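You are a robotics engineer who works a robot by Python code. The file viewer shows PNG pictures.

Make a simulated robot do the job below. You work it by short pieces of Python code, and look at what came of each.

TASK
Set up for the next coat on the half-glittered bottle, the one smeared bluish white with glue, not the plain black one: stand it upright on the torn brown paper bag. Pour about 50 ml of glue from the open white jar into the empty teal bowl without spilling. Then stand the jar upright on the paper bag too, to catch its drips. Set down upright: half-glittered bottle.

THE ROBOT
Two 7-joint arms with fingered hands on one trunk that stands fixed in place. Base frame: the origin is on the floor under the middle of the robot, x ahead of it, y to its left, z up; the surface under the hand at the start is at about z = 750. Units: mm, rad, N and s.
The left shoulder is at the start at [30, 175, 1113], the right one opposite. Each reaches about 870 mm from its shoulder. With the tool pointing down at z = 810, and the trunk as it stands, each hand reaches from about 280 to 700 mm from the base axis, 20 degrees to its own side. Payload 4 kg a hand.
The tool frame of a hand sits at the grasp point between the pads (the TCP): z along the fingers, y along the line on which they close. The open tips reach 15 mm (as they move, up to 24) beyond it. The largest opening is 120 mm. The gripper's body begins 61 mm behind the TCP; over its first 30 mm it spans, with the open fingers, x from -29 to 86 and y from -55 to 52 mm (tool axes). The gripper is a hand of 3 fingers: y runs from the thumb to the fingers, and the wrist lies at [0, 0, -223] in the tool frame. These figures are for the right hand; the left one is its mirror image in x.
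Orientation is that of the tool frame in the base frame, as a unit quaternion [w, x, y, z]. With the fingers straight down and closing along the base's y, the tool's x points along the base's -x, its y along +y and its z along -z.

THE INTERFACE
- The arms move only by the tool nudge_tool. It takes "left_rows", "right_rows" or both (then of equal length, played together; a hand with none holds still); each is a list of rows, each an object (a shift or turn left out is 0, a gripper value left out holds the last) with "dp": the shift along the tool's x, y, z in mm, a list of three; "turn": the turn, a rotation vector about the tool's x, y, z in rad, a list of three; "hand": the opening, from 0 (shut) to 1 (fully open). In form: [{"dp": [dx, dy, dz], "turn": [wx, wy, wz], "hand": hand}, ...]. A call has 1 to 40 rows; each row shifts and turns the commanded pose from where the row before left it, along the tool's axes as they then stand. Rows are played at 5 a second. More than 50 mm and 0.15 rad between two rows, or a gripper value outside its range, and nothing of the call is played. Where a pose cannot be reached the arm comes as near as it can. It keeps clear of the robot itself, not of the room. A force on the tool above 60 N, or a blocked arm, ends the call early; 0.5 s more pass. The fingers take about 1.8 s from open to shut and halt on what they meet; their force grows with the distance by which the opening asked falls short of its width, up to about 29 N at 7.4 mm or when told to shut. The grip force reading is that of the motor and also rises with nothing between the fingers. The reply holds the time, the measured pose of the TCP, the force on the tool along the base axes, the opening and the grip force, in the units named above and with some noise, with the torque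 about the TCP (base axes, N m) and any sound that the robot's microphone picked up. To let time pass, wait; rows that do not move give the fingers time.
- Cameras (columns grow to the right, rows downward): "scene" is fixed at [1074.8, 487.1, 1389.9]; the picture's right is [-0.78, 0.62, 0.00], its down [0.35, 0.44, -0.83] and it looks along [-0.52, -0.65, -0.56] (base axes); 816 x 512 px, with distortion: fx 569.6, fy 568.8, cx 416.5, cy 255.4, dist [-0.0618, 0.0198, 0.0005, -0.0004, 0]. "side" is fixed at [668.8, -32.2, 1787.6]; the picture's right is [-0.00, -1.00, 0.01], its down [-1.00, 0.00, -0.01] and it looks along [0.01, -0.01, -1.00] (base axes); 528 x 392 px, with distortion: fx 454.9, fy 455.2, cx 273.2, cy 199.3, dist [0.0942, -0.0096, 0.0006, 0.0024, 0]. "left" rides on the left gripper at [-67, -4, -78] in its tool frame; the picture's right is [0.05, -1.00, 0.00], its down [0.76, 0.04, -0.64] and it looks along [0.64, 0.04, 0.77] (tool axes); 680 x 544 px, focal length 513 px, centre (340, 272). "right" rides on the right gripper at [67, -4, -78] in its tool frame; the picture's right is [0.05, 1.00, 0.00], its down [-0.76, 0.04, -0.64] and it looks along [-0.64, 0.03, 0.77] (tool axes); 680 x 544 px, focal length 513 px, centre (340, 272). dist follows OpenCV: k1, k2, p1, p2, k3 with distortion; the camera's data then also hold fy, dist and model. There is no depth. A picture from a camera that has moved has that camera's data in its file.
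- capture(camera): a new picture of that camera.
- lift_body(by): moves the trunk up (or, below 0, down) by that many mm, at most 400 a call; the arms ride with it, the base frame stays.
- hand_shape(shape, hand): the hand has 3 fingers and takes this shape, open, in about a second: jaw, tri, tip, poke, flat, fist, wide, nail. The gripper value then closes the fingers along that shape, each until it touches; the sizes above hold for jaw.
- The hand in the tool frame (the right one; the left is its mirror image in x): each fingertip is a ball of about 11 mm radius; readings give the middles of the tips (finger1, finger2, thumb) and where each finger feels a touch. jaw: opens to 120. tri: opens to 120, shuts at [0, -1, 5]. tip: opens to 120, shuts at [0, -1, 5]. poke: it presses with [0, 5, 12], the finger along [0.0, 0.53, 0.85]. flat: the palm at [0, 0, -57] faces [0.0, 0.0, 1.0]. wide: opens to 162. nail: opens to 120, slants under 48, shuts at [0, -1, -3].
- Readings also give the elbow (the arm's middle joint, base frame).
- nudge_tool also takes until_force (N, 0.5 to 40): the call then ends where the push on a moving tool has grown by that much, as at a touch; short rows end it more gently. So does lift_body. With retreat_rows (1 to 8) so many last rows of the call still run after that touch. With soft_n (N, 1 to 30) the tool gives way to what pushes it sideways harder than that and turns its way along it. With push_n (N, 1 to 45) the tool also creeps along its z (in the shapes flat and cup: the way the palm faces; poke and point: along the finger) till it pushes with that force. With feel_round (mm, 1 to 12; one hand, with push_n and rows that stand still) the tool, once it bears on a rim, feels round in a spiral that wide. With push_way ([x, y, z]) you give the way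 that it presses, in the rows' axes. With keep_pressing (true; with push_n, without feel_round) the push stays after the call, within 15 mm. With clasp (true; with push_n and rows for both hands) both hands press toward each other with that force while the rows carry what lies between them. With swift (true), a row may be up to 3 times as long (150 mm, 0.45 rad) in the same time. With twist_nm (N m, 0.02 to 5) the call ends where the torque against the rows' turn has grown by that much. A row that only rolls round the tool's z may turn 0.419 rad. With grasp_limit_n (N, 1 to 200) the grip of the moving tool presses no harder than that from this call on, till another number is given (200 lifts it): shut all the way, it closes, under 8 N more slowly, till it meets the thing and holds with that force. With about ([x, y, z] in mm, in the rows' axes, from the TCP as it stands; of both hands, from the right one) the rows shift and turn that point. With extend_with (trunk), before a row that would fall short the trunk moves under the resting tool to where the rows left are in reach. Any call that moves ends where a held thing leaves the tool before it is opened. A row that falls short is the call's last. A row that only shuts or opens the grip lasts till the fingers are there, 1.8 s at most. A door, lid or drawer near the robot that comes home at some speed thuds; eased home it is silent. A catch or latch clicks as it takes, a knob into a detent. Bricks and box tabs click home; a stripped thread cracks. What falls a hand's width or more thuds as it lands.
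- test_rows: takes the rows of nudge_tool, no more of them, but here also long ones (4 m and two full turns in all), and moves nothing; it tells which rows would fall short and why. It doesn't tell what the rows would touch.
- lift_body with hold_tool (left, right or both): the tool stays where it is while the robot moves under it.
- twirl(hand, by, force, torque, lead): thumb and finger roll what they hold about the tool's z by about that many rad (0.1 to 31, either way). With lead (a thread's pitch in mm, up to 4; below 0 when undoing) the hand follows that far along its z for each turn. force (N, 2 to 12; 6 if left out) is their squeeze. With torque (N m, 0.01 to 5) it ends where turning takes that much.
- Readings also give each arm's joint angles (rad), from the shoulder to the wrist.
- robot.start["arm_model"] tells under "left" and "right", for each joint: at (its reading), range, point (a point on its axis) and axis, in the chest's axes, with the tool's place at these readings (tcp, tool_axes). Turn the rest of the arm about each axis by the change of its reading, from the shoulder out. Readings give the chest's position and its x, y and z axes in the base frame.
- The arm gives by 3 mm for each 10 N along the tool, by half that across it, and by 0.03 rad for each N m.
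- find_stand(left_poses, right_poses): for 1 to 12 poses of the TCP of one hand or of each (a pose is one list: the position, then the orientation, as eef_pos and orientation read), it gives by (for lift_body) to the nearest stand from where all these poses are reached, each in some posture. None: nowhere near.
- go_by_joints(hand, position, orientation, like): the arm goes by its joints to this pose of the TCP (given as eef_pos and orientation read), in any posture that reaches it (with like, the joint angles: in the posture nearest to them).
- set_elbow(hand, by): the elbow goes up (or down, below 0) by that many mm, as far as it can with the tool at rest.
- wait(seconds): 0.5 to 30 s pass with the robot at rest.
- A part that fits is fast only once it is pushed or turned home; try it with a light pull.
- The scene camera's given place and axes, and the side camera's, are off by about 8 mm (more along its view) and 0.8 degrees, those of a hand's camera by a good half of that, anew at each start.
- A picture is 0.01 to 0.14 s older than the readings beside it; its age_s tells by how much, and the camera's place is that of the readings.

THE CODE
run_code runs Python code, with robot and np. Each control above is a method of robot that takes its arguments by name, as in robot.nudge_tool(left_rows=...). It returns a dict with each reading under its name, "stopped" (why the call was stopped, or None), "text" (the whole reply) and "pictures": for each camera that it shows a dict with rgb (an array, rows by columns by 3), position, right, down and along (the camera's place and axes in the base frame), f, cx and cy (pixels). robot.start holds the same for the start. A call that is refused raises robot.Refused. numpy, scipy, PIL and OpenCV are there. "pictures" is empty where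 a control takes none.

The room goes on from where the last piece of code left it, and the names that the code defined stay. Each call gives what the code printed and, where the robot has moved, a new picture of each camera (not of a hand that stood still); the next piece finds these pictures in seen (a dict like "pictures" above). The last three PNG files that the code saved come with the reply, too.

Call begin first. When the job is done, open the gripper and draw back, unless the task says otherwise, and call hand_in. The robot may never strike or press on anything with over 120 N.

Request:
begin()

```text
The code runs in /workdir/runs/start0.
time: 0.0
left_eef_pos: [463.8, 197.8, 1049.2]
left_orientation: [0.0, 0.001, 1.0, 0.0]
left_contact_force: [1.2, 0.4, 0.0]
left_wrist_torque: [0.01, -0.01, -0.02]
left_opening: 119.9
left_gripper_force: 0.1
left_shape: jaw
left_fingertips: [[-14.9, 71.3, 5.0], [15.1, 71.4, 4.7], [-0.4, -72.0, 3.4]]
left_joint angles: [-0.293, 0.394, -0.278, 1.765, -0.286, 1.028, 1.759]
left_elbow: [186.3, 239.9, 1400.4]
right_eef_pos: [528.1, -315.7, 1123.5]
right_orientation: [0.0, 0.0, 1.0, 0.0]
right_contact_force: [-0.4, 0.1, -1.0]
right_wrist_torque: [0.02, -0.01, -0.01]
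right_opening: 119.7
right_gripper_force: 0.1
right_shape: jaw
right_fingertips: [[14.9, 69.9, 4.9], [-14.5, 70.0, 5.7], [0.2, -71.5, 3.1]]
right_joint angles: [0.007, 0.501, -0.154, 1.218, -0.278, 1.384, -1.665]
right_elbow: [219.5, -275.7, 1368.6]
trunk travel left (down, up): [-175.0, 365.0]
chest position: [1.1, 0.9, 1113.4]
chest axes: [[1.0, -0.0002, -0.0004], [0.0002, 1.0, 0.0], [0.0004, 0.0, 1.0]]
at 0 s; pictures: scene, right, left, side
```

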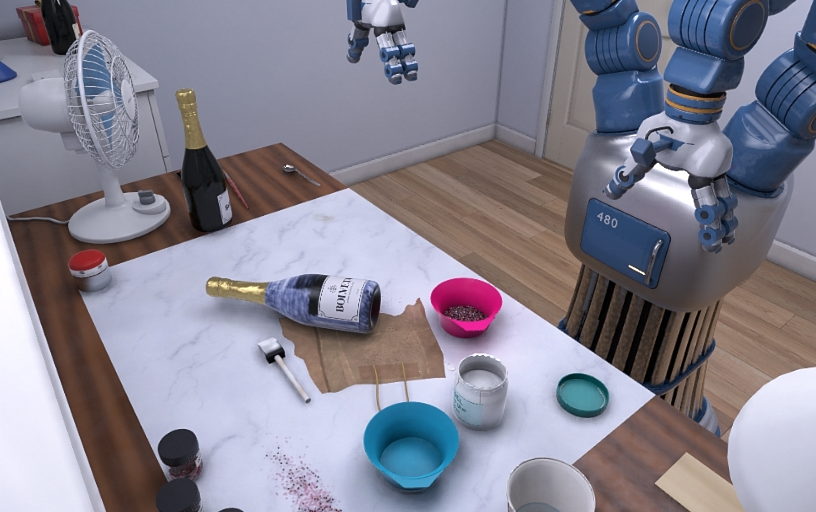

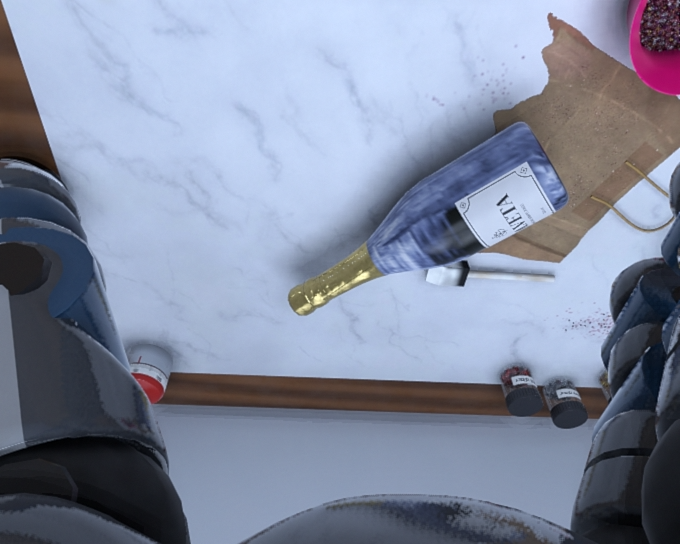

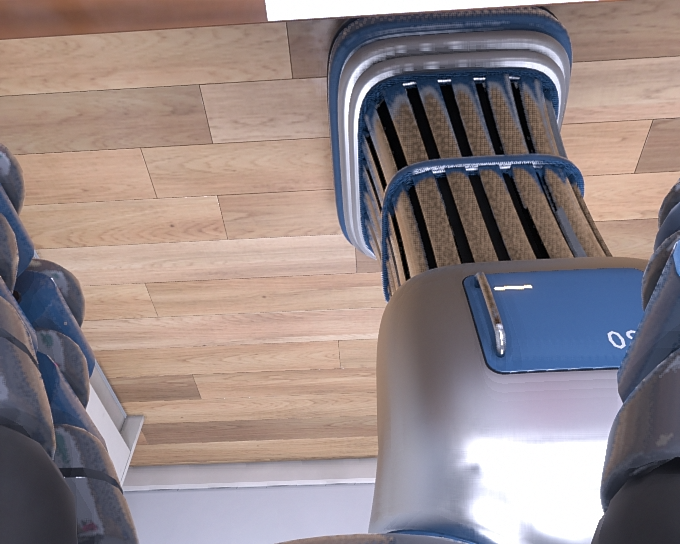

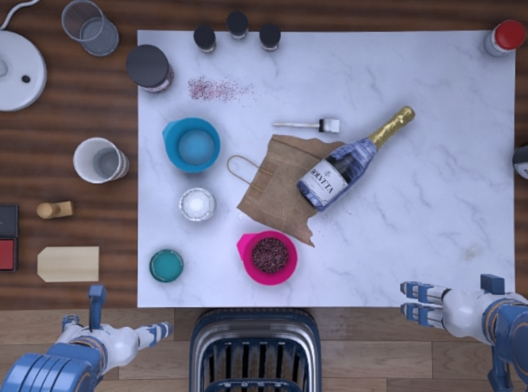

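```python
import numpy as np, cv2, json
from PIL import Image
s=robot.start
for k,v in s.items():
    if k in('pictures','text'): continue
    print(k, v)
for c,p in s['pictures'].items():
    print(c,{k:(v if k!='rgb' else v.shape) for k,v in p.items()})
def crop(p,box,scale,name):
    im=Image.fromarray(p['rgb'] if isinstance(p,dict) else p).crop(box)
    im=im.resize((int(im.width*scale),int(im.height*scale)),Image.LANCZOS)
    im.save(name)
P0=s['pictures']
crop(P0['side'],(120,70,440,310),4,'a.png')
crop(P0['scene'],(180,230,640,512),3,'b.png')
```

```text
stopped None
time 0.0
left_eef_pos [463.8, 197.8, 1049.2]
left_orientation [0.0, 0.001, 1.0, 0.0]
left_contact_force [1.2, 0.4, 0.0]
left_wrist_torque [0.01, -0.01, -0.02]
left_opening 119.9
left_gripper_force 0.1
left_shape jaw
left_fingertips [[-14.9, 71.3, 5.0], [15.1, 71.4, 4.7], [-0.4, -72.0, 3.4]]
left_joint angles [-0.293, 0.394, -0.278, 1.765, -0.286, 1.028, 1.759]
left_elbow [186.3, 239.9, 1400.4]
right_eef_pos [528.1, -315.7, 1123.5]
right_orientation [0.0, 0.0, 1.0, 0.0]
right_contact_force [-0.4, 0.1, -1.0]
right_wrist_torque [0.02, -0.01, -0.01]
right_opening 119.7
right_gripper_force 0.1
right_shape jaw
right_fingertips [[14.9, 69.9, 4.9], [-14.5, 70.0, 5.7], [0.2, -71.5, 3.1]]
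right_joint angles [0.007, 0.501, -0.154, 1.218, -0.278, 1.384, -1.665]
right_elbow [219.5, -275.7, 1368.6]
trunk travel left (down, up) [-175.0, 365.0]
chest position [1.1, 0.9, 1113.4]
chest axes [[1.0, -0.0002, -0.0004], [0.0002, 1.0, 0.0], [0.0004, 0.0, 1.0]]
arm_model {'left': {'at': [-0.29374, 0.3941, -0.27768, 1.7647, -0.28641, 1.02782, 1.75877], 'range': [[-2.25147, 2.25147], [-1.46608, 2.05949], [-2.56563, 2.56563], [0.03491, 2.56563], [-2.86234, 2.86234], [-2.00713, 2.00713], [-3.00197, 3.00197]], 'point': [[29.6, 120.1, -150.1], [29.6, 175.0, 0.2], [66.2, 196.2, 90.6], [185.2, 241.2, 289.1], [287.3, 232.1, 267.9], [463.1, 198.7, 160.1], [463.1, 198.7, 90.1]], 'axis': [[-0.0004, 0.3429, 0.9394], [0.2897, 0.8991, -0.3281], [-0.3671, -0.2122, -0.9057], [0.0363, 0.9696, -0.2419], [-0.8414, 0.1602, 0.5162], [0.1871, 0.9823, 0.0001], [-0.0005, 0.0, 1.0]], 'slides': [False, False, False, False, False, False, False], 'tcp': [463.2, 198.7, -62.5], 'tool_axes': [[-1.0, 0.0002, -0.0005], [0.0002, 1.0, 0.0], [0.0005, 0.0, -1.0]]}, 'right': {'at': [0.00785, 0.50021, -0.15341, 1.21894, -0.27838, 1.38405, -1.66522], 'range': [[-2.25147, 2.25147], [-1.46608, 2.05949], [-2.56563, 2.56563], [0.03491, 2.56563], [-2.86234, 2.86234], [-2.00713, 2.00713], [-3.00197, 3.00197]], 'point': [[29.6, -120.1, -150.1], [29.6, -175.0, 0.2], [77.4, -205.4, 82.4], [220.2, -275.9, 256.2], [321.8, -295.4, 272.0], [526.2, -314.9, 233.3], [526.2, -314.9, 163.3]], 'axis': [[0.0004, 0.3429, -0.9394], [0.0076, 0.9393, 0.3429], [0.4792, -0.3044, 0.8232], [0.1417, 0.9525, 0.2697], [0.9783, -0.093, -0.1852], [0.0946, 0.9955, -0.0003], [0.0005, -0.0003, -1.0]], 'slides': [False, False, False, False, False, False, False], 'tcp': [526.3, -315.0, 10.7], 'tool_axes': [[-1.0, 0.0004, -0.0005], [0.0004, 1.0, -0.0003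], [0.0005, -0.0003, -1.0]]}}
scene {'position': array([1074.8,  487.1, 1389.9]), 'right': array([-0.7837,  0.6211,  0.    ]), 'down': array([ 0.3458,  0.4363, -0.8307]), 'along': array([-0.516 , -0.651 , -0.5567]), 'f': 569.6, 'cx': 416.5, 'cy': 255.4, 'fy': 568.8, 'dist': array([-0.0618,  0.0198,  0.0005, -0.0004,  0.    ]), 'model': 'radial', 'age_s': 0.091, 'rgb': (512, 816, 3)}
right {'position': array([ 460.1, -318.7, 1201.7]), 'right': array([-0.0534,  0.9986, -0.0016]), 'down': array([0.7648, 0.042 , 0.6429]), 'along': array([ 0.6421,  0.0331, -0.7659]), 'f': 512.6, 'cx': 340.0, 'cy': 272.0, 'age_s': 0.043, 'rgb': (544, 680, 3)}
left {'position': array([ 531.3,  193.8, 1129.1]), 'right': array([-5.330e-02, -9.986e-01,  1.000e-04]), 'down': array([-0.7641,  0.0409,  0.6438]), 'along': array([-0.6429,  0.0343, -0.7652]), 'f': 512.6, 'cx': 340.0, 'cy': 272.0, 'age_s': 0.018, 'rgb': (544, 680, 3)}
side {'position': array([ 668.8,  -32.2, 1787.6]), 'right': array([-2.000e-04, -9.999e-01,  1.210e-02]), 'down': array([-1.0e+00,  1.0e-04, -9.5e-03]), 'along': array([ 0.0095, -0.0121, -0.9999]), 'f': 454.9, 'cx': 273.2, 'cy': 199.3, 'fy': 455.2, 'dist': array([ 0.0942, -0.0096,  0.0006,  0.0024,  0.    ]), 'model': 'radial', 'age_s': 0.073, 'rgb': (392, 528, 3)}
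at 0 s; pictures: a.png, b.png
```

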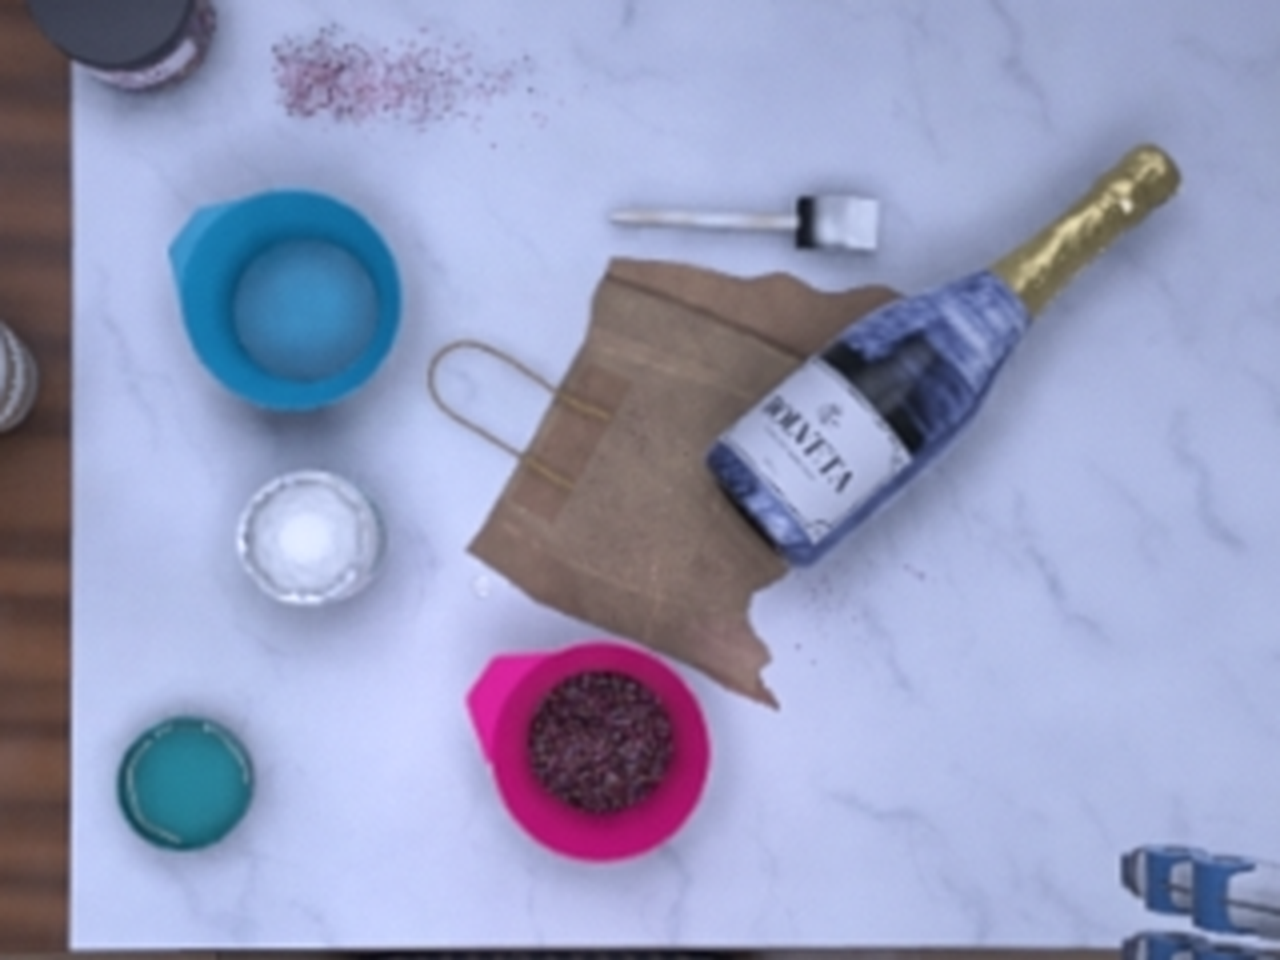

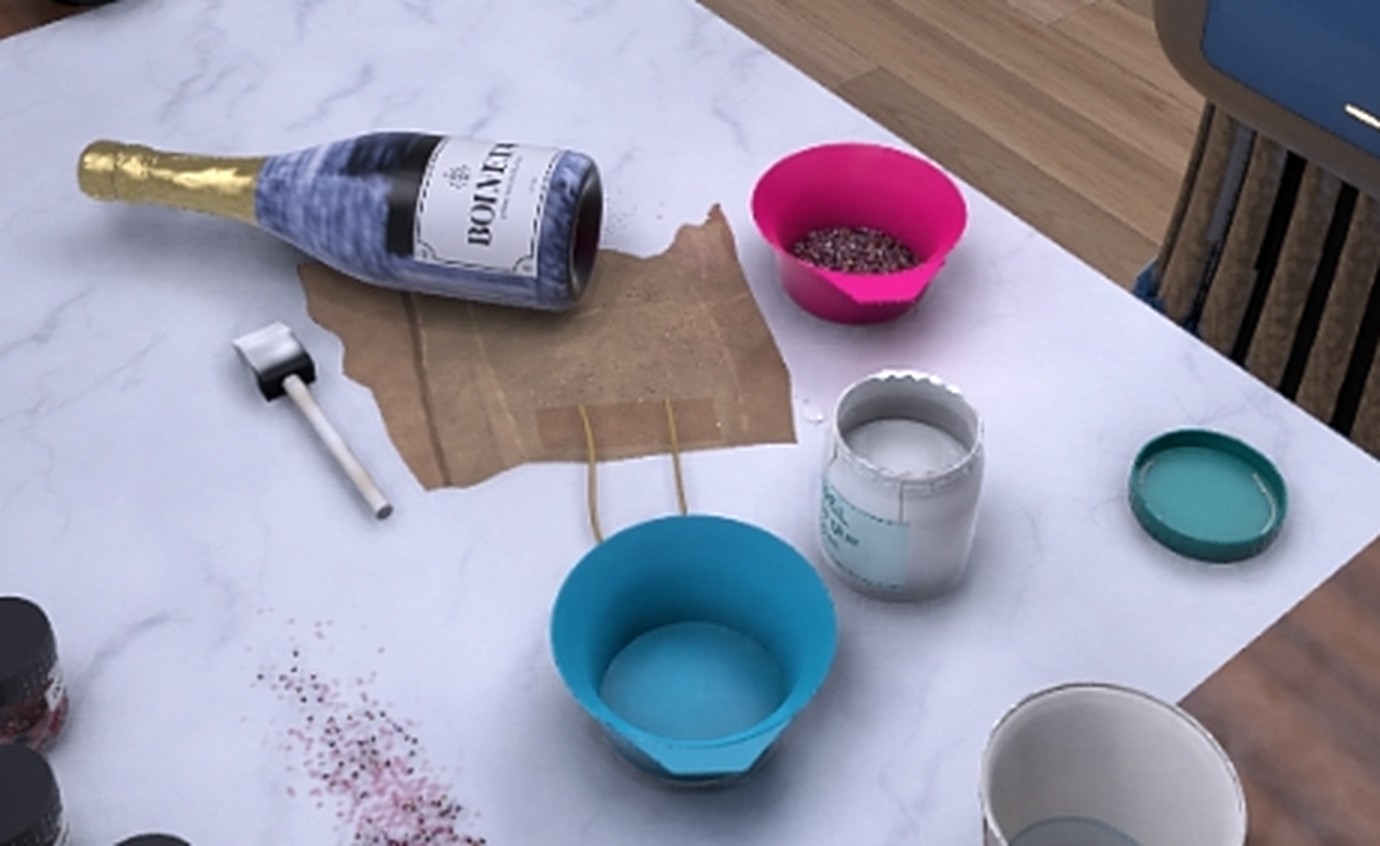

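```python
from scipy.spatial.transform import Rotation as Rot
from scipy.optimize import least_squares
np.set_printoptions(precision=1,suppress=True,linewidth=160)
def camR(p): 
    R=np.array([p['right'],p['down'],p['along']],float)
    u,_,vt=np.linalg.svd(R); return u@vt
def Kd(p):
    K=np.array([[p['f'],0,p['cx']],[0,p.get('fy',p['f']),p['cy']],[0,0,1.]])
    return K,np.array(p.get('dist',np.zeros(5)),float)
def ray(p,uv):
    K,d=Kd(p)
    n=cv2.undistortPoints(np.array([[uv]],float),K,d)[0,0]
    v=camR(p).T@np.array([n[0],n[1],1.]); return np.array(p['position'],float),v/np.linalg.norm(v)
def onz(p,uv,z):
    o,v=ray(p,uv); return o+v*(z-o[2])/v[2]
def proj(p,X):
    X=np.atleast_2d(np.array(X,float)); K,d=Kd(p)
    Xc=(X-p['position'])@camR(p).T
    uv,_=cv2.projectPoints(Xc,np.zeros(3),np.zeros(3),K,d); return uv[:,0]
def tri(obs):
    A=np.zeros((3,3));b=np.zeros(3)
    for p,uv in obs:
        o,v=ray(p,uv);M=np.eye(3)-np.outer(v,v);A+=M;b+=M@o
    X=np.linalg.solve(A,b)
    return X,[np.round(proj(p,X)[0]-uv,1) for p,uv in obs]
sd=lambda x,y:(120+x/4,70+y/4)
sc=lambda x,y:(180+x/3,230+y/3)
S,C,Rr=P0['side'],P0['scene'],P0['right']
print('bag corner A',tri([(S,sd(468,550)),(C,sc(796,441))]))
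print('bag corner B',tri([(S,sd(612,257)),(C,sc(428,490)),(Rr,(560,262))]))
print('bag corner C',tri([(S,sd(778,709)),(C,sc(718,204)),(Rr,(550,13))]))
print('cap',tri([(S,sd(1160,165)),(C,sc(88,168)),(Rr,(296,303))]))
print('jar rim',tri([(S,sd(306,538)),(C,sc(908,424))]))
print('bowl rim',tri([(S,sd(291,299)),(C,sc(694,630))]))
print('bowl bottom',tri([(S,sd(305,308)),(C,sc(694,690))]))
print('pink rim',tri([(S,sd(600,752)),(C,sc(860,210))]))
print('brush end',tri([(S,sd(612,217)),(C,sc(383,511)),(Rr,(555,278))]))
print('marble corner', tri([(S,(137.5,306.5)),(C,(657,396))]))
for nm,uv in dict(bl=(137.5,306.5),tl=(138,30),tr=(514,31),br=(515,306)).items(): print(nm,onz(S,uv,750))
```

```text
bag corner A (array([660.8,  36.5, 759.6]), [array([ 0.3, -0.3]), array([ 0.6, -0. ])])
bag corner B (array([820.9, -49.3, 750.4]), [array([2.2, 2.6]), array([2.8, 3.8]), array([-1. ,  7.5])])
bag corner C (array([ 564.2, -143.2,  749.4]), [array([1.9, 2.4]), array([2. , 1.8]), array([-1.5,  9.6])])
cap (array([ 865.6, -347.8,  790.5]), [array([2.8, 1.9]), array([3.7, 4.6]), array([-0.7,  8.7])])
jar rim (array([667.2, 115.7, 838.3]), [array([ 0.1, -0.1]), array([ 0.2, -0. ])])
bowl rim (array([796. , 127.4, 809.4]), [array([ 0.4, -0.5]), array([ 1.2, -0. ])])
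bowl bottom (array([796. , 126.6, 768.6]), [array([ 0.3, -0.4]), array([ 0.9, -0. ])])
pink rim (array([552.8, -37.6, 808.8]), [array([ 0.2, -0.3]), array([ 0.5, -0. ])])
brush end (array([844.3, -49. , 751.8]), [array([2.1, 2.2]), array([4. , 3.8]), array([-1.9,  7.6])])
marble corner (array([439.8, 258.4, 755. ]), [array([ 0., -0.]), array([ 0., -0.])])
bl [438.7 259.8 750. ]
tl [1057.8  258.6  750. ]
tr [1052.4 -578.7  750. ]
br [ 442.  -580.9  750. ]
at 0 s; pictures: none, as the robot has not moved
```

```python
import time,pickle
def q2R(q): return Rot.from_quat([q[1],q[2],q[3],q[0]]).as_matrix()
def R2q(R):
    x,y,z,w=Rot.from_matrix(R).as_quat(); return [float(w),float(x),float(y),float(z)]
AM=s['arm_model']
def fk(h,q,chest=np.array([1.1,.9,1113.4]),full=False):
    m=AM[h];R=np.eye(3);t=np.zeros(3);pts=[]
    for i in range(7):
        a=np.array(m['axis'][i]);a=a/np.linalg.norm(a);p=np.array(m['point'][i])
        pts.append(R@p+t+chest)
        Ri=Rot.from_rotvec(a*(q[i]-m['at'][i])).as_matrix()
        t=R@(p-Ri@p)+t;R=R@Ri
    P=R@np.array(m['tcp'])+t+chest; O=R@np.array(m['tool_axes']).T
    return (P,O,np.array(pts)) if full else (P,O)
def ik(h,P,O,q0,chest=np.array([1.1,.9,1113.4]),w=0.5):
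    rg=np.array(AM[h]['range']);lo,hi=rg[:,0]+.05,rg[:,1]-.05
    q0=np.clip(q0,lo+1e-3,hi-1e-3)
    def f(q):
        p,o=fk(h,q,chest)
        return np.r_[p-P,300*Rot.from_matrix(o@O.T).as_rotvec(),w*(q-q0)]
    r=least_squares(f,q0,bounds=(lo,hi))
    return r.x,np.linalg.norm(r.fun[:6])
def frame(z,x):
    z=np.array(z,float);z/=np.linalg.norm(z);x=np.array(x,float);x=x-z*(x@z);x/=np.linalg.norm(x)
    return np.c_[x,np.cross(z,x),z]
def hdir(yaw,pitch): # fingers' direction: yaw deg from +x, pitch deg below horizontal
    y,p=np.radians([yaw,pitch]); return np.array([np.cos(y)*np.cos(p),np.sin(y)*np.cos(p),-np.sin(p)])
def camup(h,yaw,pitch): # hand pointing yaw/pitch, camera on top
    z=hdir(yaw,pitch);up=hdir(yaw,pitch-90)
    return frame(z,up if h=='right' else -up)
last=dict(s)
CMD={h:(np.array(s[h+'_eef_pos']),q2R(s[h+'_orientation'])) for h in('left','right')}
def meas(h,r=None):
    r=r or last; return np.array(r[h+'_eef_pos']),q2R(r[h+'_orientation'])
def rows_to(P0_,R0,P1,R1,step=30,astep=0.1,n=None,smooth=False):
    P1=np.array(P1,float)
    rv=Rot.from_matrix(R0.T@R1).as_rotvec()
    if n is None: n=max(1,int(np.ceil(max(np.linalg.norm(P1-P0_)/step,np.linalg.norm(rv)/astep)*(1.57 if smooth else 1))))
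    ts=np.linspace(0,1,n+1)
    if smooth: ts=(1-np.cos(np.pi*ts))/2
    poses=[(P0_+(P1-P0_)*t,R0@Rot.from_rotvec(rv*t).as_matrix()) for t in ts]
    return poses2rows(poses)
def poses2rows(poses):
    return [dict(dp=[float(v) for v in Ra.T@(Pb-Pa)],turn=[float(v) for v in Rot.from_matrix(Ra.T@Rb).as_rotvec()]) for (Pa,Ra),(Pb,Rb) in zip(poses[:-1],poses[1:])]
def show(r,h):
    P,R=meas(h,r)
    print(h,'t',r['time'],'stop',r['stopped'],'pos',P,'z',np.round(R[:,2],3).tolist(),'x',np.round(R[:,0],3).tolist())
    print('   F',r[h+'_contact_force'],'T',r[h+'_wrist_torque'],'open',r[h+'_opening'],'gf',r[h+'_gripper_force'],'q',r[h+'_joint angles'],'elbow',r[h+'_elbow'],'chest',r.get('chest position'))
for h in('left','right'): print(fk(h,s[h+'_joint angles'])[0],s[h+'_eef_pos'])
# bottle axis
for uv in [sd(745,510),sd(1165,160)]: print(onz(S,uv,793))
a=np.array([.63,-.776,0])
rng=np.random.default_rng(0)
def sols(h,P,O,n=25,chest=np.array([1.1,.9,1113.4])):
    rg=np.array(AM[h]['range']);out=[]
    for i in range(n):
        q,e=ik(h,np.array(P,float),O,rng.uniform(rg[:,0],rg[:,1])*.7,chest,w=.05)
        if e<2: out.append(q)
    return out
with np.printoptions(precision=2):
  for nm,h,P,O in [('pick','right',[745,-215,790],frame([0,0,-1],a)),('place','right',[745,-130,870],camup('right',45,0)),('jar','left',[667,116,800],camup('left',-30,35))]:
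    print(nm,robot.find_stand(**{h+'_poses':[list(P)+R2q(O)]}).get('text'))
    for q in sols(h,P,O,12): print('  ',q,fk(h,q,full=True)[2][3].round())
```

```text
[ 464.1  200.  1050.7] [463.8, 197.8, 1049.2]
[ 527.7 -313.8 1124.1] [528.1, -315.7, 1123.5]
[ 682.2 -116.5  793. ]
[ 872.  -343.6  793. ]
pick by: None
place by: -100.0
   [ 0.51  1.55  0.47  0.79 -1.9  -0.85  2.21] [ 330. -305. 1041.]
   [ 0.44  1.52  0.28  0.79  1.44  0.93 -0.95] [ 338. -293. 1052.]
   [ 0.59  1.6   0.73  0.79  0.93  0.75 -0.86] [ 319. -316. 1021.]
   [ 0.14  1.55 -0.5   0.79 -0.98 -1.24  2.27] [ 358. -225. 1068.]
   [ 0.43  1.52  0.25  0.79  1.47  0.94 -0.95] [ 339. -291. 1054.]
   [ 0.68  1.71  1.07  0.79  0.46  0.66 -0.68] [ 305. -322.  992.]
   [ 0.45  1.52  0.33  0.79 -1.75 -0.91  2.19] [ 336. -296. 1050.]
jar by: 0.0
   [ 0.18  1.17 -0.01  1.52 -0.83 -0.46  1.62] [ 346.  264. 1184.]
   [ 0.82  1.52  0.99  1.52  0.73 -0.36 -0.8 ] [ 280.  385. 1036.]
   [ 0.55  1.26  0.52  1.52 -0.26 -0.23  0.62] [ 319.  346. 1128.]
   [ 0.44  1.21  0.36  1.52 -0.56 -0.28  1.06] [ 329.  324. 1150.]
   [ 0.46  1.22  0.39  1.52 -0.52 -0.27  1.  ] [ 327.  328. 1147.]
   [ 0.22  1.17  0.04  1.52 -0.81 -0.43  1.57] [ 344.  273. 1181.]
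   [-0.22  1.29 -0.61  1.52 -0.81 -0.78  2.12] [ 356.  150. 1190.]
   [ 0.59  1.28  0.58  1.52 -0.12 -0.23  0.43] [ 315.  353. 1119.]
   [ 0.01  1.19 -0.26  1.52  2.28  0.59 -1.29] [ 353.  218. 1194.]
   [-0.16  1.26 -0.52  1.52 -0.83 -0.73  2.06] [ 356.  167. 1193.]
   [ 0.27  1.18  0.11  1.52  2.36  0.39 -1.67] [ 341.  286. 1175.]
at 0 s; pictures: scene, side
```

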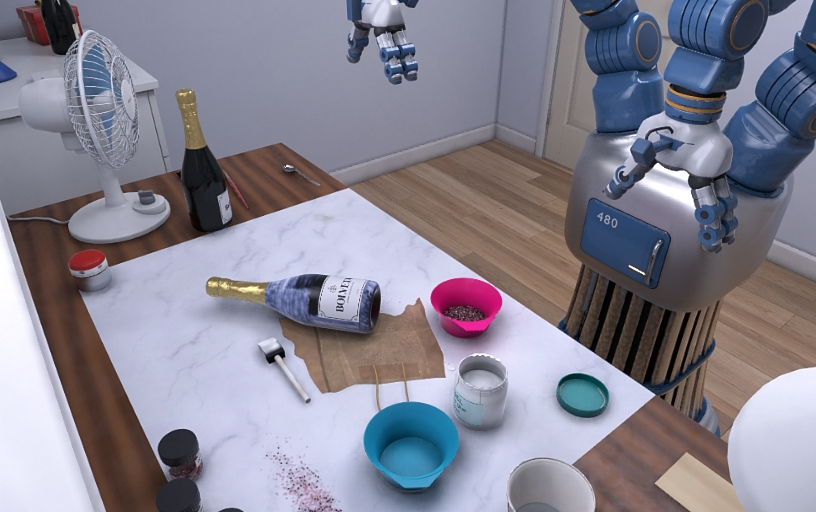

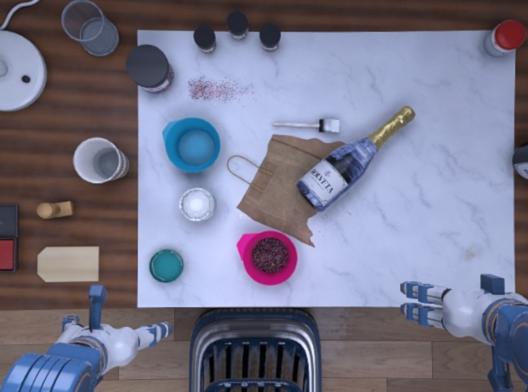

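```python
VIEWS=[]
def snap(cam,tag=''):
    global last
    r=robot.capture(camera=cam); p=r['pictures'][cam]
    v=dict(p);v['cam']=cam;v['tag']=tag
    if cam in('left','right'):
        rr=r if cam+'_eef_pos' in r else last
        v['P'],v['R']=meas(cam,rr)
    VIEWS.append(v); return v
def play(h,rows,quiet=False,**kw):
    global last
    for i in range(0,len(rows),40):
        r=robot.nudge_tool(**{h+'_rows':rows[i:i+40]},**kw); last=r
        if r['stopped']: break
    if not quiet or r['stopped']: show(r,h)
    return r
def move(h,P,R=None,step=30,astep=.1,smooth=True,n=None,hand=None,quiet=False,**kw):
    P0_,R0=CMD[h]; R=R0 if R is None else R; P=np.array(P,float)
    rows=rows_to(P0_,R0,P,R,step,astep,n,smooth)
    if hand is not None: rows[0]['hand']=hand
    r=play(h,rows,quiet,**kw)
    if r['stopped']: CMD[h]=meas(h,r); print(r['text'][:600])
    else: CMD[h]=(P,R)
    Pm,Rm=meas(h,r)
    if not quiet: print('   err',Pm-P,np.round(np.degrees(Rot.from_matrix(Rm@R.T).as_rotvec()),2).tolist())
    return r
def down(yaw): return frame([0,0,-1],hdir(yaw,0))
r=robot.capture(camera='right'); print(r['text']); print(r.keys())
print(robot.test_rows(right_rows=rows_to(*CMD['right'],[600,-250,1050],down(150),n=2))['text'])
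```

```text
taken
dict_keys(['stopped', 'text', 'taken', 'pictures'])
every row is in reach
right fingertips at the last pose, as now bent (base frame): [[621.0, -181.0, 1045.0], [647.0, -196.0, 1045.0], [563.0, -312.0, 1047.0]]
at 0 s; pictures: scene, side
```

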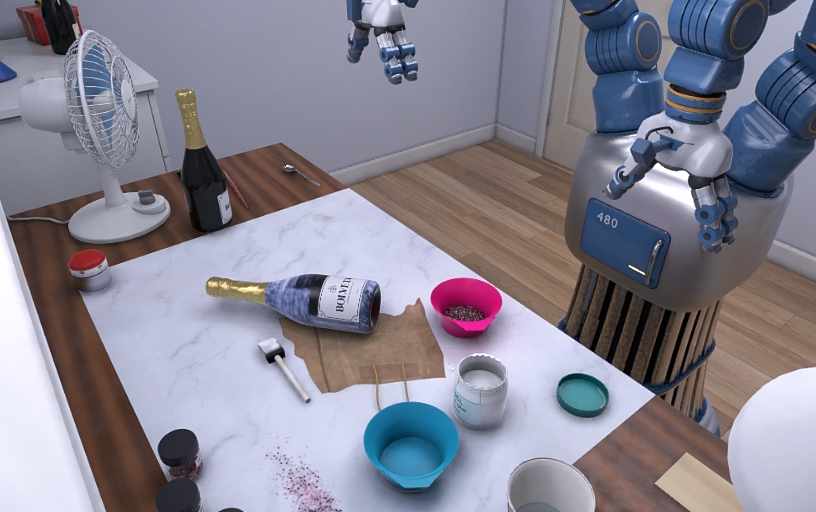

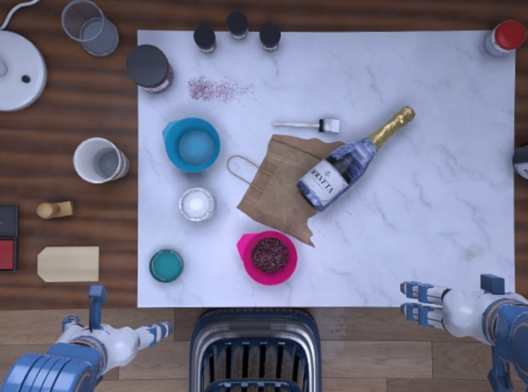

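```python
for c in('scene','side'):
    v=dict(P0[c]);v['cam']=c;v['tag']='start';VIEWS.append(v)
v=dict(P0['right']);v['cam']='right';v['tag']='start';v['P'],v['R']=meas('right',s);VIEWS.append(v)
def sv(v,name): Image.fromarray(v['rgb']).save(name)
move('right',[540,-100,1020],down(180)); v=snap('right','r1'); sv(v,'a.png')
move('right',[620,-30,1020],down(110)); v=snap('right','r2'); sv(v,'b.png')
move('right',[640,-100,1020],down(40))
move('right',[720,-100,1000],camup('right',10,50)); v=snap('right','r3'); sv(v,'c.png')
print(last['text'])
```

```text
right t 3.0 stop None pos [ 538.1 -100.  1019. ] z [0.0, 0.0, -1.0] x [-1.0, 0.0, 0.0]
   F [-0.4, -0.3, 0.1] T [-0.01, -0.03, 0.01] open 119.7 gf 0.0 q [-0.283, 0.705, -0.093, 1.438, -0.319, 1.098, -1.199] elbow [265.0, -194.5, 1352.4] chest [1.1, 0.9, 1113.4]
   err [-1.9  0.  -1. ] [0.0, 0.0, 0.0]
right t 7.3 stop None pos [ 620.   -27.1 1021.5] z [-0.001, -0.002, -1.0] x [-0.344, 0.939, -0.001]
   F [-0.8, -0.1, 0.3] T [0.02, 0.0, 0.01] open 119.7 gf 0.1 q [-0.407, 1.105, -0.297, 0.757, -0.077, 1.393, -0.079] elbow [322.0, -105.6, 1260.9] chest [1.2, 0.9, 1113.4]
   err [0.  2.9 1.5] [-0.09, 0.07, 0.11]
right t 11.5 stop None pos [ 639.9  -99.  1020.2] z [0.0, 0.0, -1.0] x [0.765, 0.645, 0.0]
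   F [0.1, 0.4, -0.7] T [0.02, 0.01, 0.0] open 119.7 gf 0.0 q [-0.342, 1.124, -0.494, 0.684, 0.094, 1.426, 0.962] elbow [329.5, -129.1, 1250.7] chest [1.2, 1.0, 1113.4]
   err [-0.1  1.   0.2] [0.0, 0.0, 0.13]
right t 14.6 stop None pos [ 719.4  -98.6 1000.4] z [0.629, 0.109, -0.77] x [0.758, 0.132, 0.638]
   F [0.1, 0.4, 0.7] T [0.01, 0.02, 0.0] open 119.7 gf 0.1 q [-0.421, 0.949, -0.529, 1.292, 0.365, 0.33, 1.203] elbow [302.8, -139.0, 1305.9] chest [1.1, 1.1, 1113.0]
   err [-0.6  1.4  0.4] [-0.08, 0.32, -0.13]
time: 14.6
left_eef_pos: [463.5, 197.9, 1049.2]
left_orientation: [0.0, 0.001, 1.0, 0.0]
left_contact_force: [0.2, 0.1, 0.7]
left_wrist_torque: [0.03, 0.01, -0.03]
left_opening: 119.9
left_gripper_force: 0.1
left_shape: jaw
left_fingertips: [[-14.9, 71.3, 5.0], [15.1, 71.4, 4.7], [-0.4, -72.0, 3.4]]
left_joint angles: [-0.295, 0.393, -0.278, 1.765, -0.286, 1.03, 1.759]
left_elbow: [187.1, 239.9, 1403.9]
right_eef_pos: [719.4, -98.6, 1000.4]
right_orientation: [-0.029, 0.937, 0.081, 0.338]
right_contact_force: [0.1, 0.4, 0.7]
right_wrist_torque: [0.01, 0.02, 0.0]
right_opening: 119.7
right_gripper_force: 0.1
right_shape: jaw
right_fingertips: [[14.9, 69.9, 4.9], [-14.5, 70.0, 5.7], [0.2, -71.5, 3.1]]
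right_joint angles: [-0.421, 0.949, -0.529, 1.292, 0.365, 0.33, 1.203]
right_elbow: [302.8, -139.0, 1305.9]
right joints allow a turn about the tool's z of: [2.269, -5.236]
trunk travel left (down, up): [-175.0, 365.0]
chest position: [1.1, 1.1, 1113.0]
chest axes: [[1.0, 0.0, -0.0004], [0.0, 1.0, -0.0002], [0.0004, 0.0002, 1.0]]
at 15 s; pictures: scene, right, side, a.png, b.png, c.png
```

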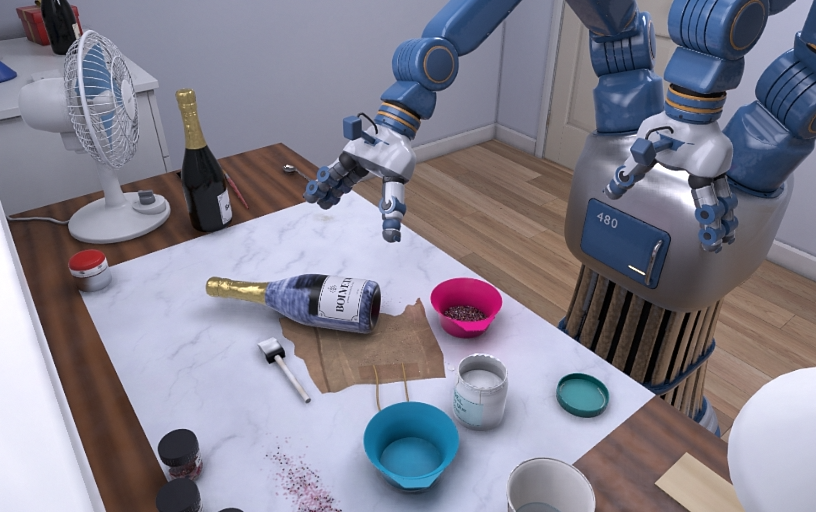

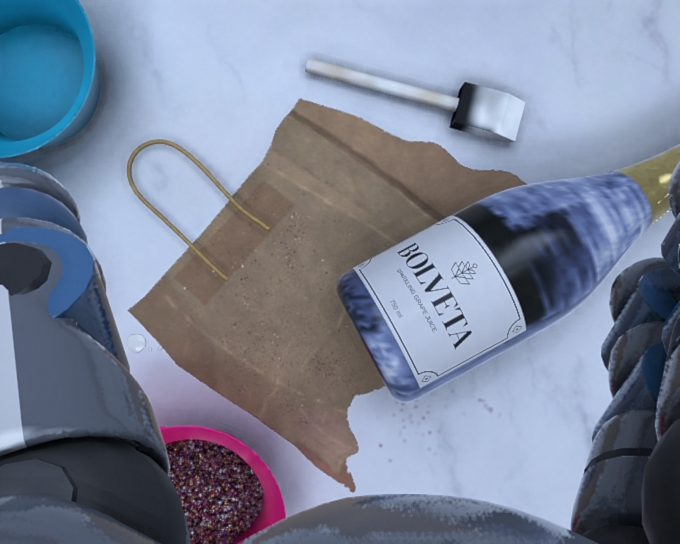

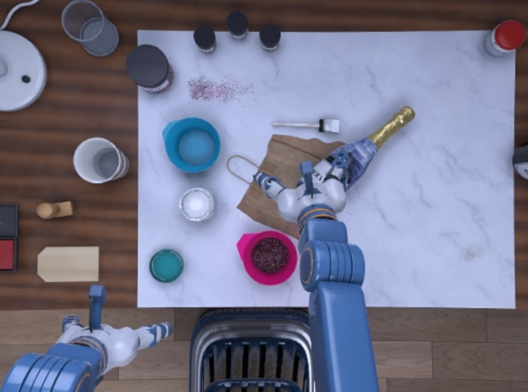

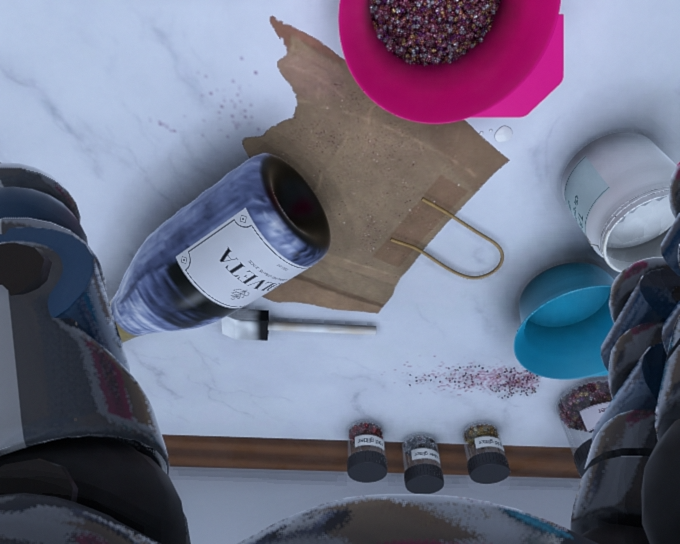

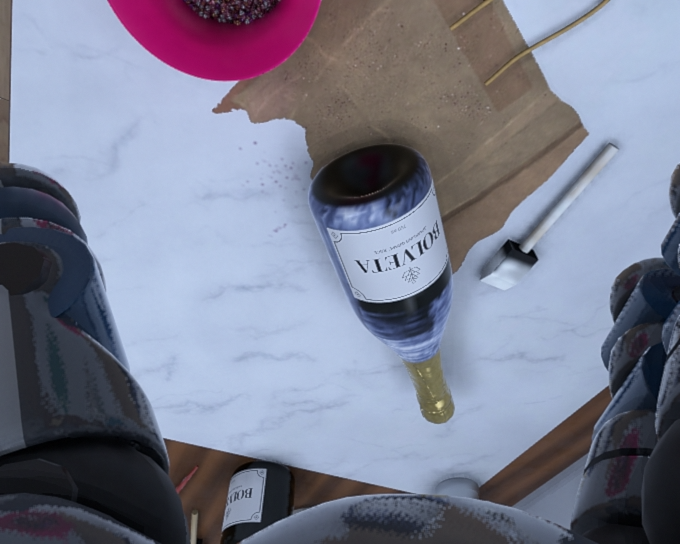

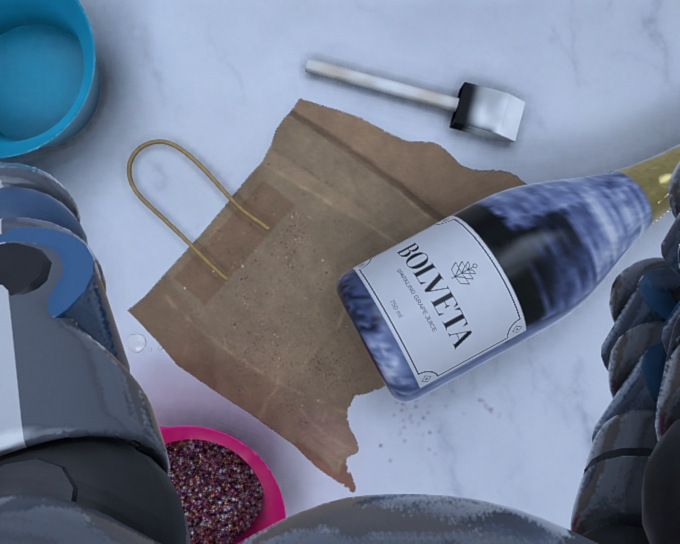

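```python
move('right',[735,-200,1000],camup('right',-35,55)); v=snap('right','r4'); sv(v,'a.png')
move('right',[640,-280,1020],camup('right',-35,75),quiet=True); v=snap('right','r5')
move('left',[620,116,1010],camup('left',-10,50)); v=snap('left','l1')
move('left',[720,60,1000],camup('left',-30,50)); v=snap('left','l2'); sv(v,'b.png')
move('left',[760,125,960],camup('left',0,50)); v=snap('left','l3'); sv(v,'c.png')
move('left',[667,116,940],camup('left',0,50)); v=snap('left','l4')
```

```text
right t 17.7 stop None pos [ 734.8 -201.2  998.6] z [0.469, -0.333, -0.818] x [0.669, -0.471, 0.575]
   F [0.4, -0.1, 0.9] T [0.01, 0.0, -0.02] open 119.7 gf 0.1 q [-0.515, 1.29, -1.143, 0.922, 0.435, 0.771, 2.105] elbow [327.0, -79.6, 1228.3] chest [1.1, 0.9, 1113.0]
   err [-0.2 -1.2 -1.4] [-0.14, -0.0, -0.19]
left t 22.5 stop None pos [ 618.8  118.  1009.9] z [0.634, -0.108, -0.766] x [-0.755, 0.126, -0.643]
   F [-0.7, 0.1, -0.1] T [0.02, 0.02, -0.01] open 119.9 gf 0.2 q [-0.421, 0.635, -0.4, 1.803, -0.447, 0.086, 1.885] elbow [238.8, 186.6, 1372.4] chest [1.1, 0.9, 1113.0]
   err [-1.2  2.  -0.1] [-0.07, -0.03, 0.45]
left t 24.5 stop None pos [720.2  62.9 999.9] z [0.557, -0.321, -0.766] x [-0.666, 0.379, -0.643]
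   F [-0.1, 0.0, 0.0] T [0.0, -0.01, 0.0] open 119.9 gf 0.2 q [0.026, 0.942, 0.241, 1.19, -0.435, 0.459, 1.335] elbow [320.0, 231.5, 1270.7] chest [1.2, 0.9, 1113.0]
   err [ 0.2  2.9 -0.1] [-0.12, 0.09, 0.22]
left t 26.8 stop None pos [760.  126.6 961.1] z [0.645, 0.003, -0.765] x [-0.765, -0.001, -0.645]
   F [0.0, 0.4, 0.2] T [0.0, 0.0, 0.01] open 119.9 gf 0.0 q [-0.201, 1.073, -0.232, 1.054, -0.457, 0.386, 1.972] elbow [333.8, 167.6, 1250.2] chest [1.2, 0.6, 1113.1]
   err [0.  1.6 1.1] [0.07, -0.13, 0.15]
left t 28.3 stop None pos [666.4 118.4 941.9] z [0.645, 0.001, -0.765] x [-0.765, -0.002, -0.645]
   F [0.2, -0.1, 0.3] T [0.01, -0.02, -0.01] open 119.9 gf 0.0 q [-0.475, 0.922, -0.541, 1.613, -0.445, 0.037, 2.152] elbow [290.0, 127.1, 1316.8] chest [1.3, 0.7, 1113.1]
   err [-0.6  2.4  1.9] [-0.04, -0.13, 0.11]
at 28 s; pictures: scene, right, left, side, a.png, b.png, c.png
```

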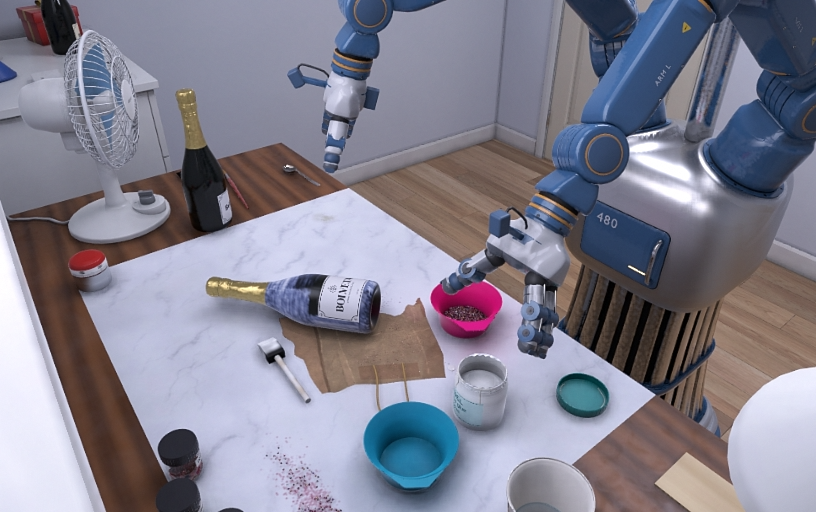

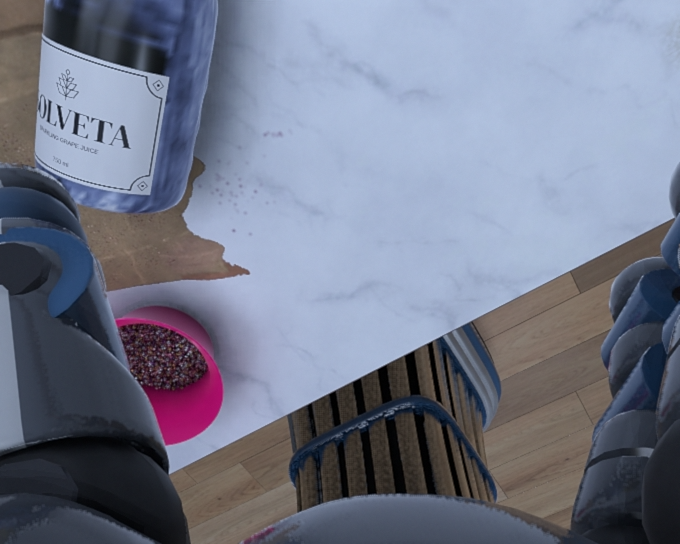

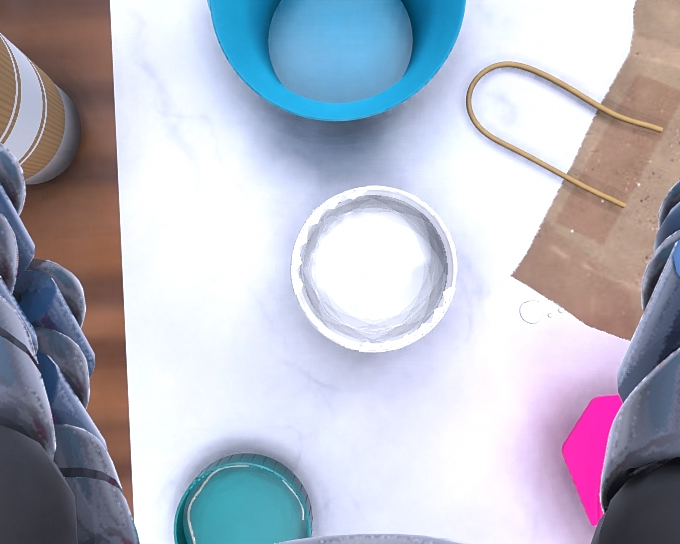

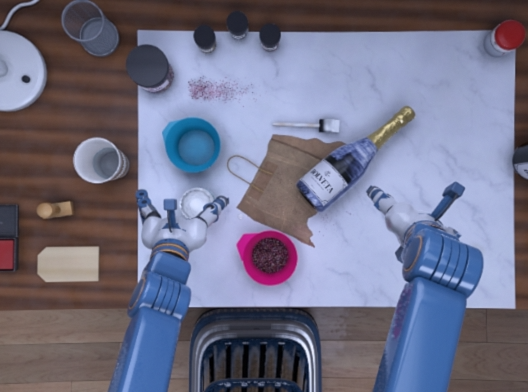

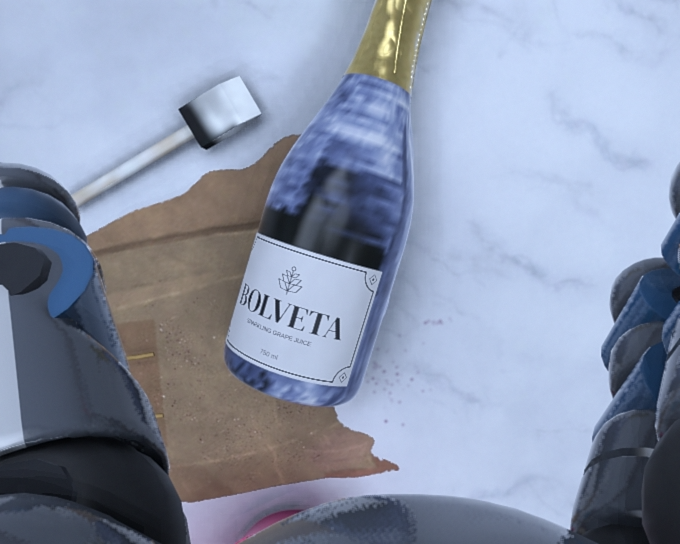

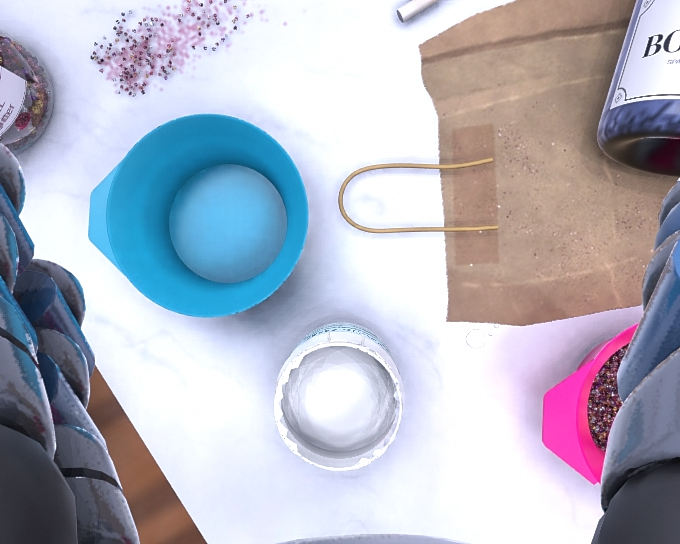

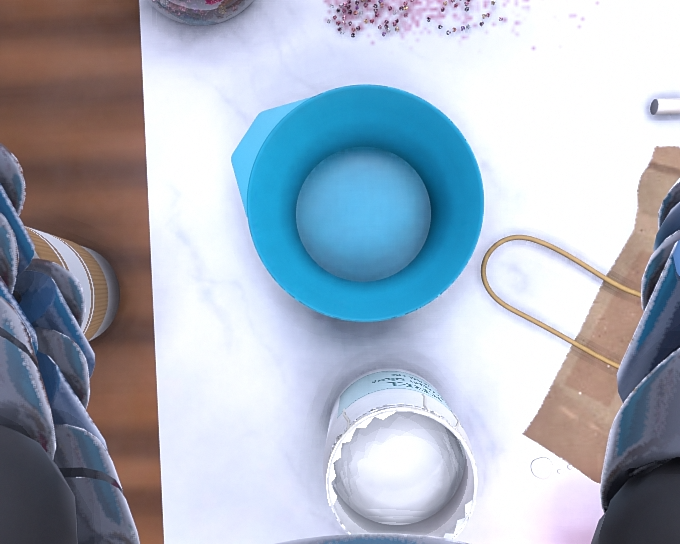

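```python
move('left',[520,200,1000],camup('left',0,55),quiet=True)
def rect(p,x0,x1,y0,y1,z=750,res=1.):
    xs=np.arange(x1,x0,-res);ys=np.arange(y1,y0,-res)
    X,Y=np.meshgrid(xs,ys,indexing='ij')
    pts=np.c_[X.ravel(),Y.ravel(),np.full(X.size,z)]
    uv=proj(p,pts).reshape(len(xs),len(ys),2).astype(np.float32)
    behind=((pts-p['position'])@np.array(p['along'])<10).reshape(X.shape)
    uv[behind]=-100
    return cv2.remap(p['rgb'],uv[...,0],uv[...,1],cv2.INTER_CUBIC)
ims=[]
for i,v in enumerate(VIEWS):
    im=rect(v,540,900,-240,160).copy(); cv2.putText(im,f"{i} {v['cam']} {v['tag']}",(5,15),0,.5,(255,0,0),1); ims.append(im)
while len(ims)%4: ims.append(ims[0]*0)
Image.fromarray(np.vstack([np.hstack(ims[i:i+4]) for i in range(0,len(ims),4)])).save('a.png')
with np.printoptions(precision=3):
  for v in VIEWS:
    if 'P' in v: print(v['cam'],v['tag'],v['R'].T@(v['position']-v['P']),v['R'].T@v['along'])
```

```text
right start [ 68.   -3.  -78.2] [-0.642  0.033  0.766]
right r1 [ 68.1  -3.5 -79.4] [-0.642  0.035  0.766]
right r2 [ 65.801  -5.289 -79.067] [-0.642  0.035  0.766]
right r3 [ 65.748  -3.903 -79.158] [-0.642  0.033  0.766]
right r4 [ 66.254  -3.668 -80.564] [-0.643  0.033  0.765]
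right r5 [ 67.049  -2.852 -79.215] [-0.644  0.035  0.764]
left l1 [-67.339  -3.428 -76.118] [0.644 0.032 0.765]
left l2 [-69.436  -4.509 -78.66 ] [0.643 0.035 0.765]
left l3 [-68.119  -3.882 -77.558] [0.643 0.032 0.765]
left l4 [-66.452  -4.971 -77.907] [0.644 0.035 0.764]
at 31 s; pictures: scene, left, side, a.png
```

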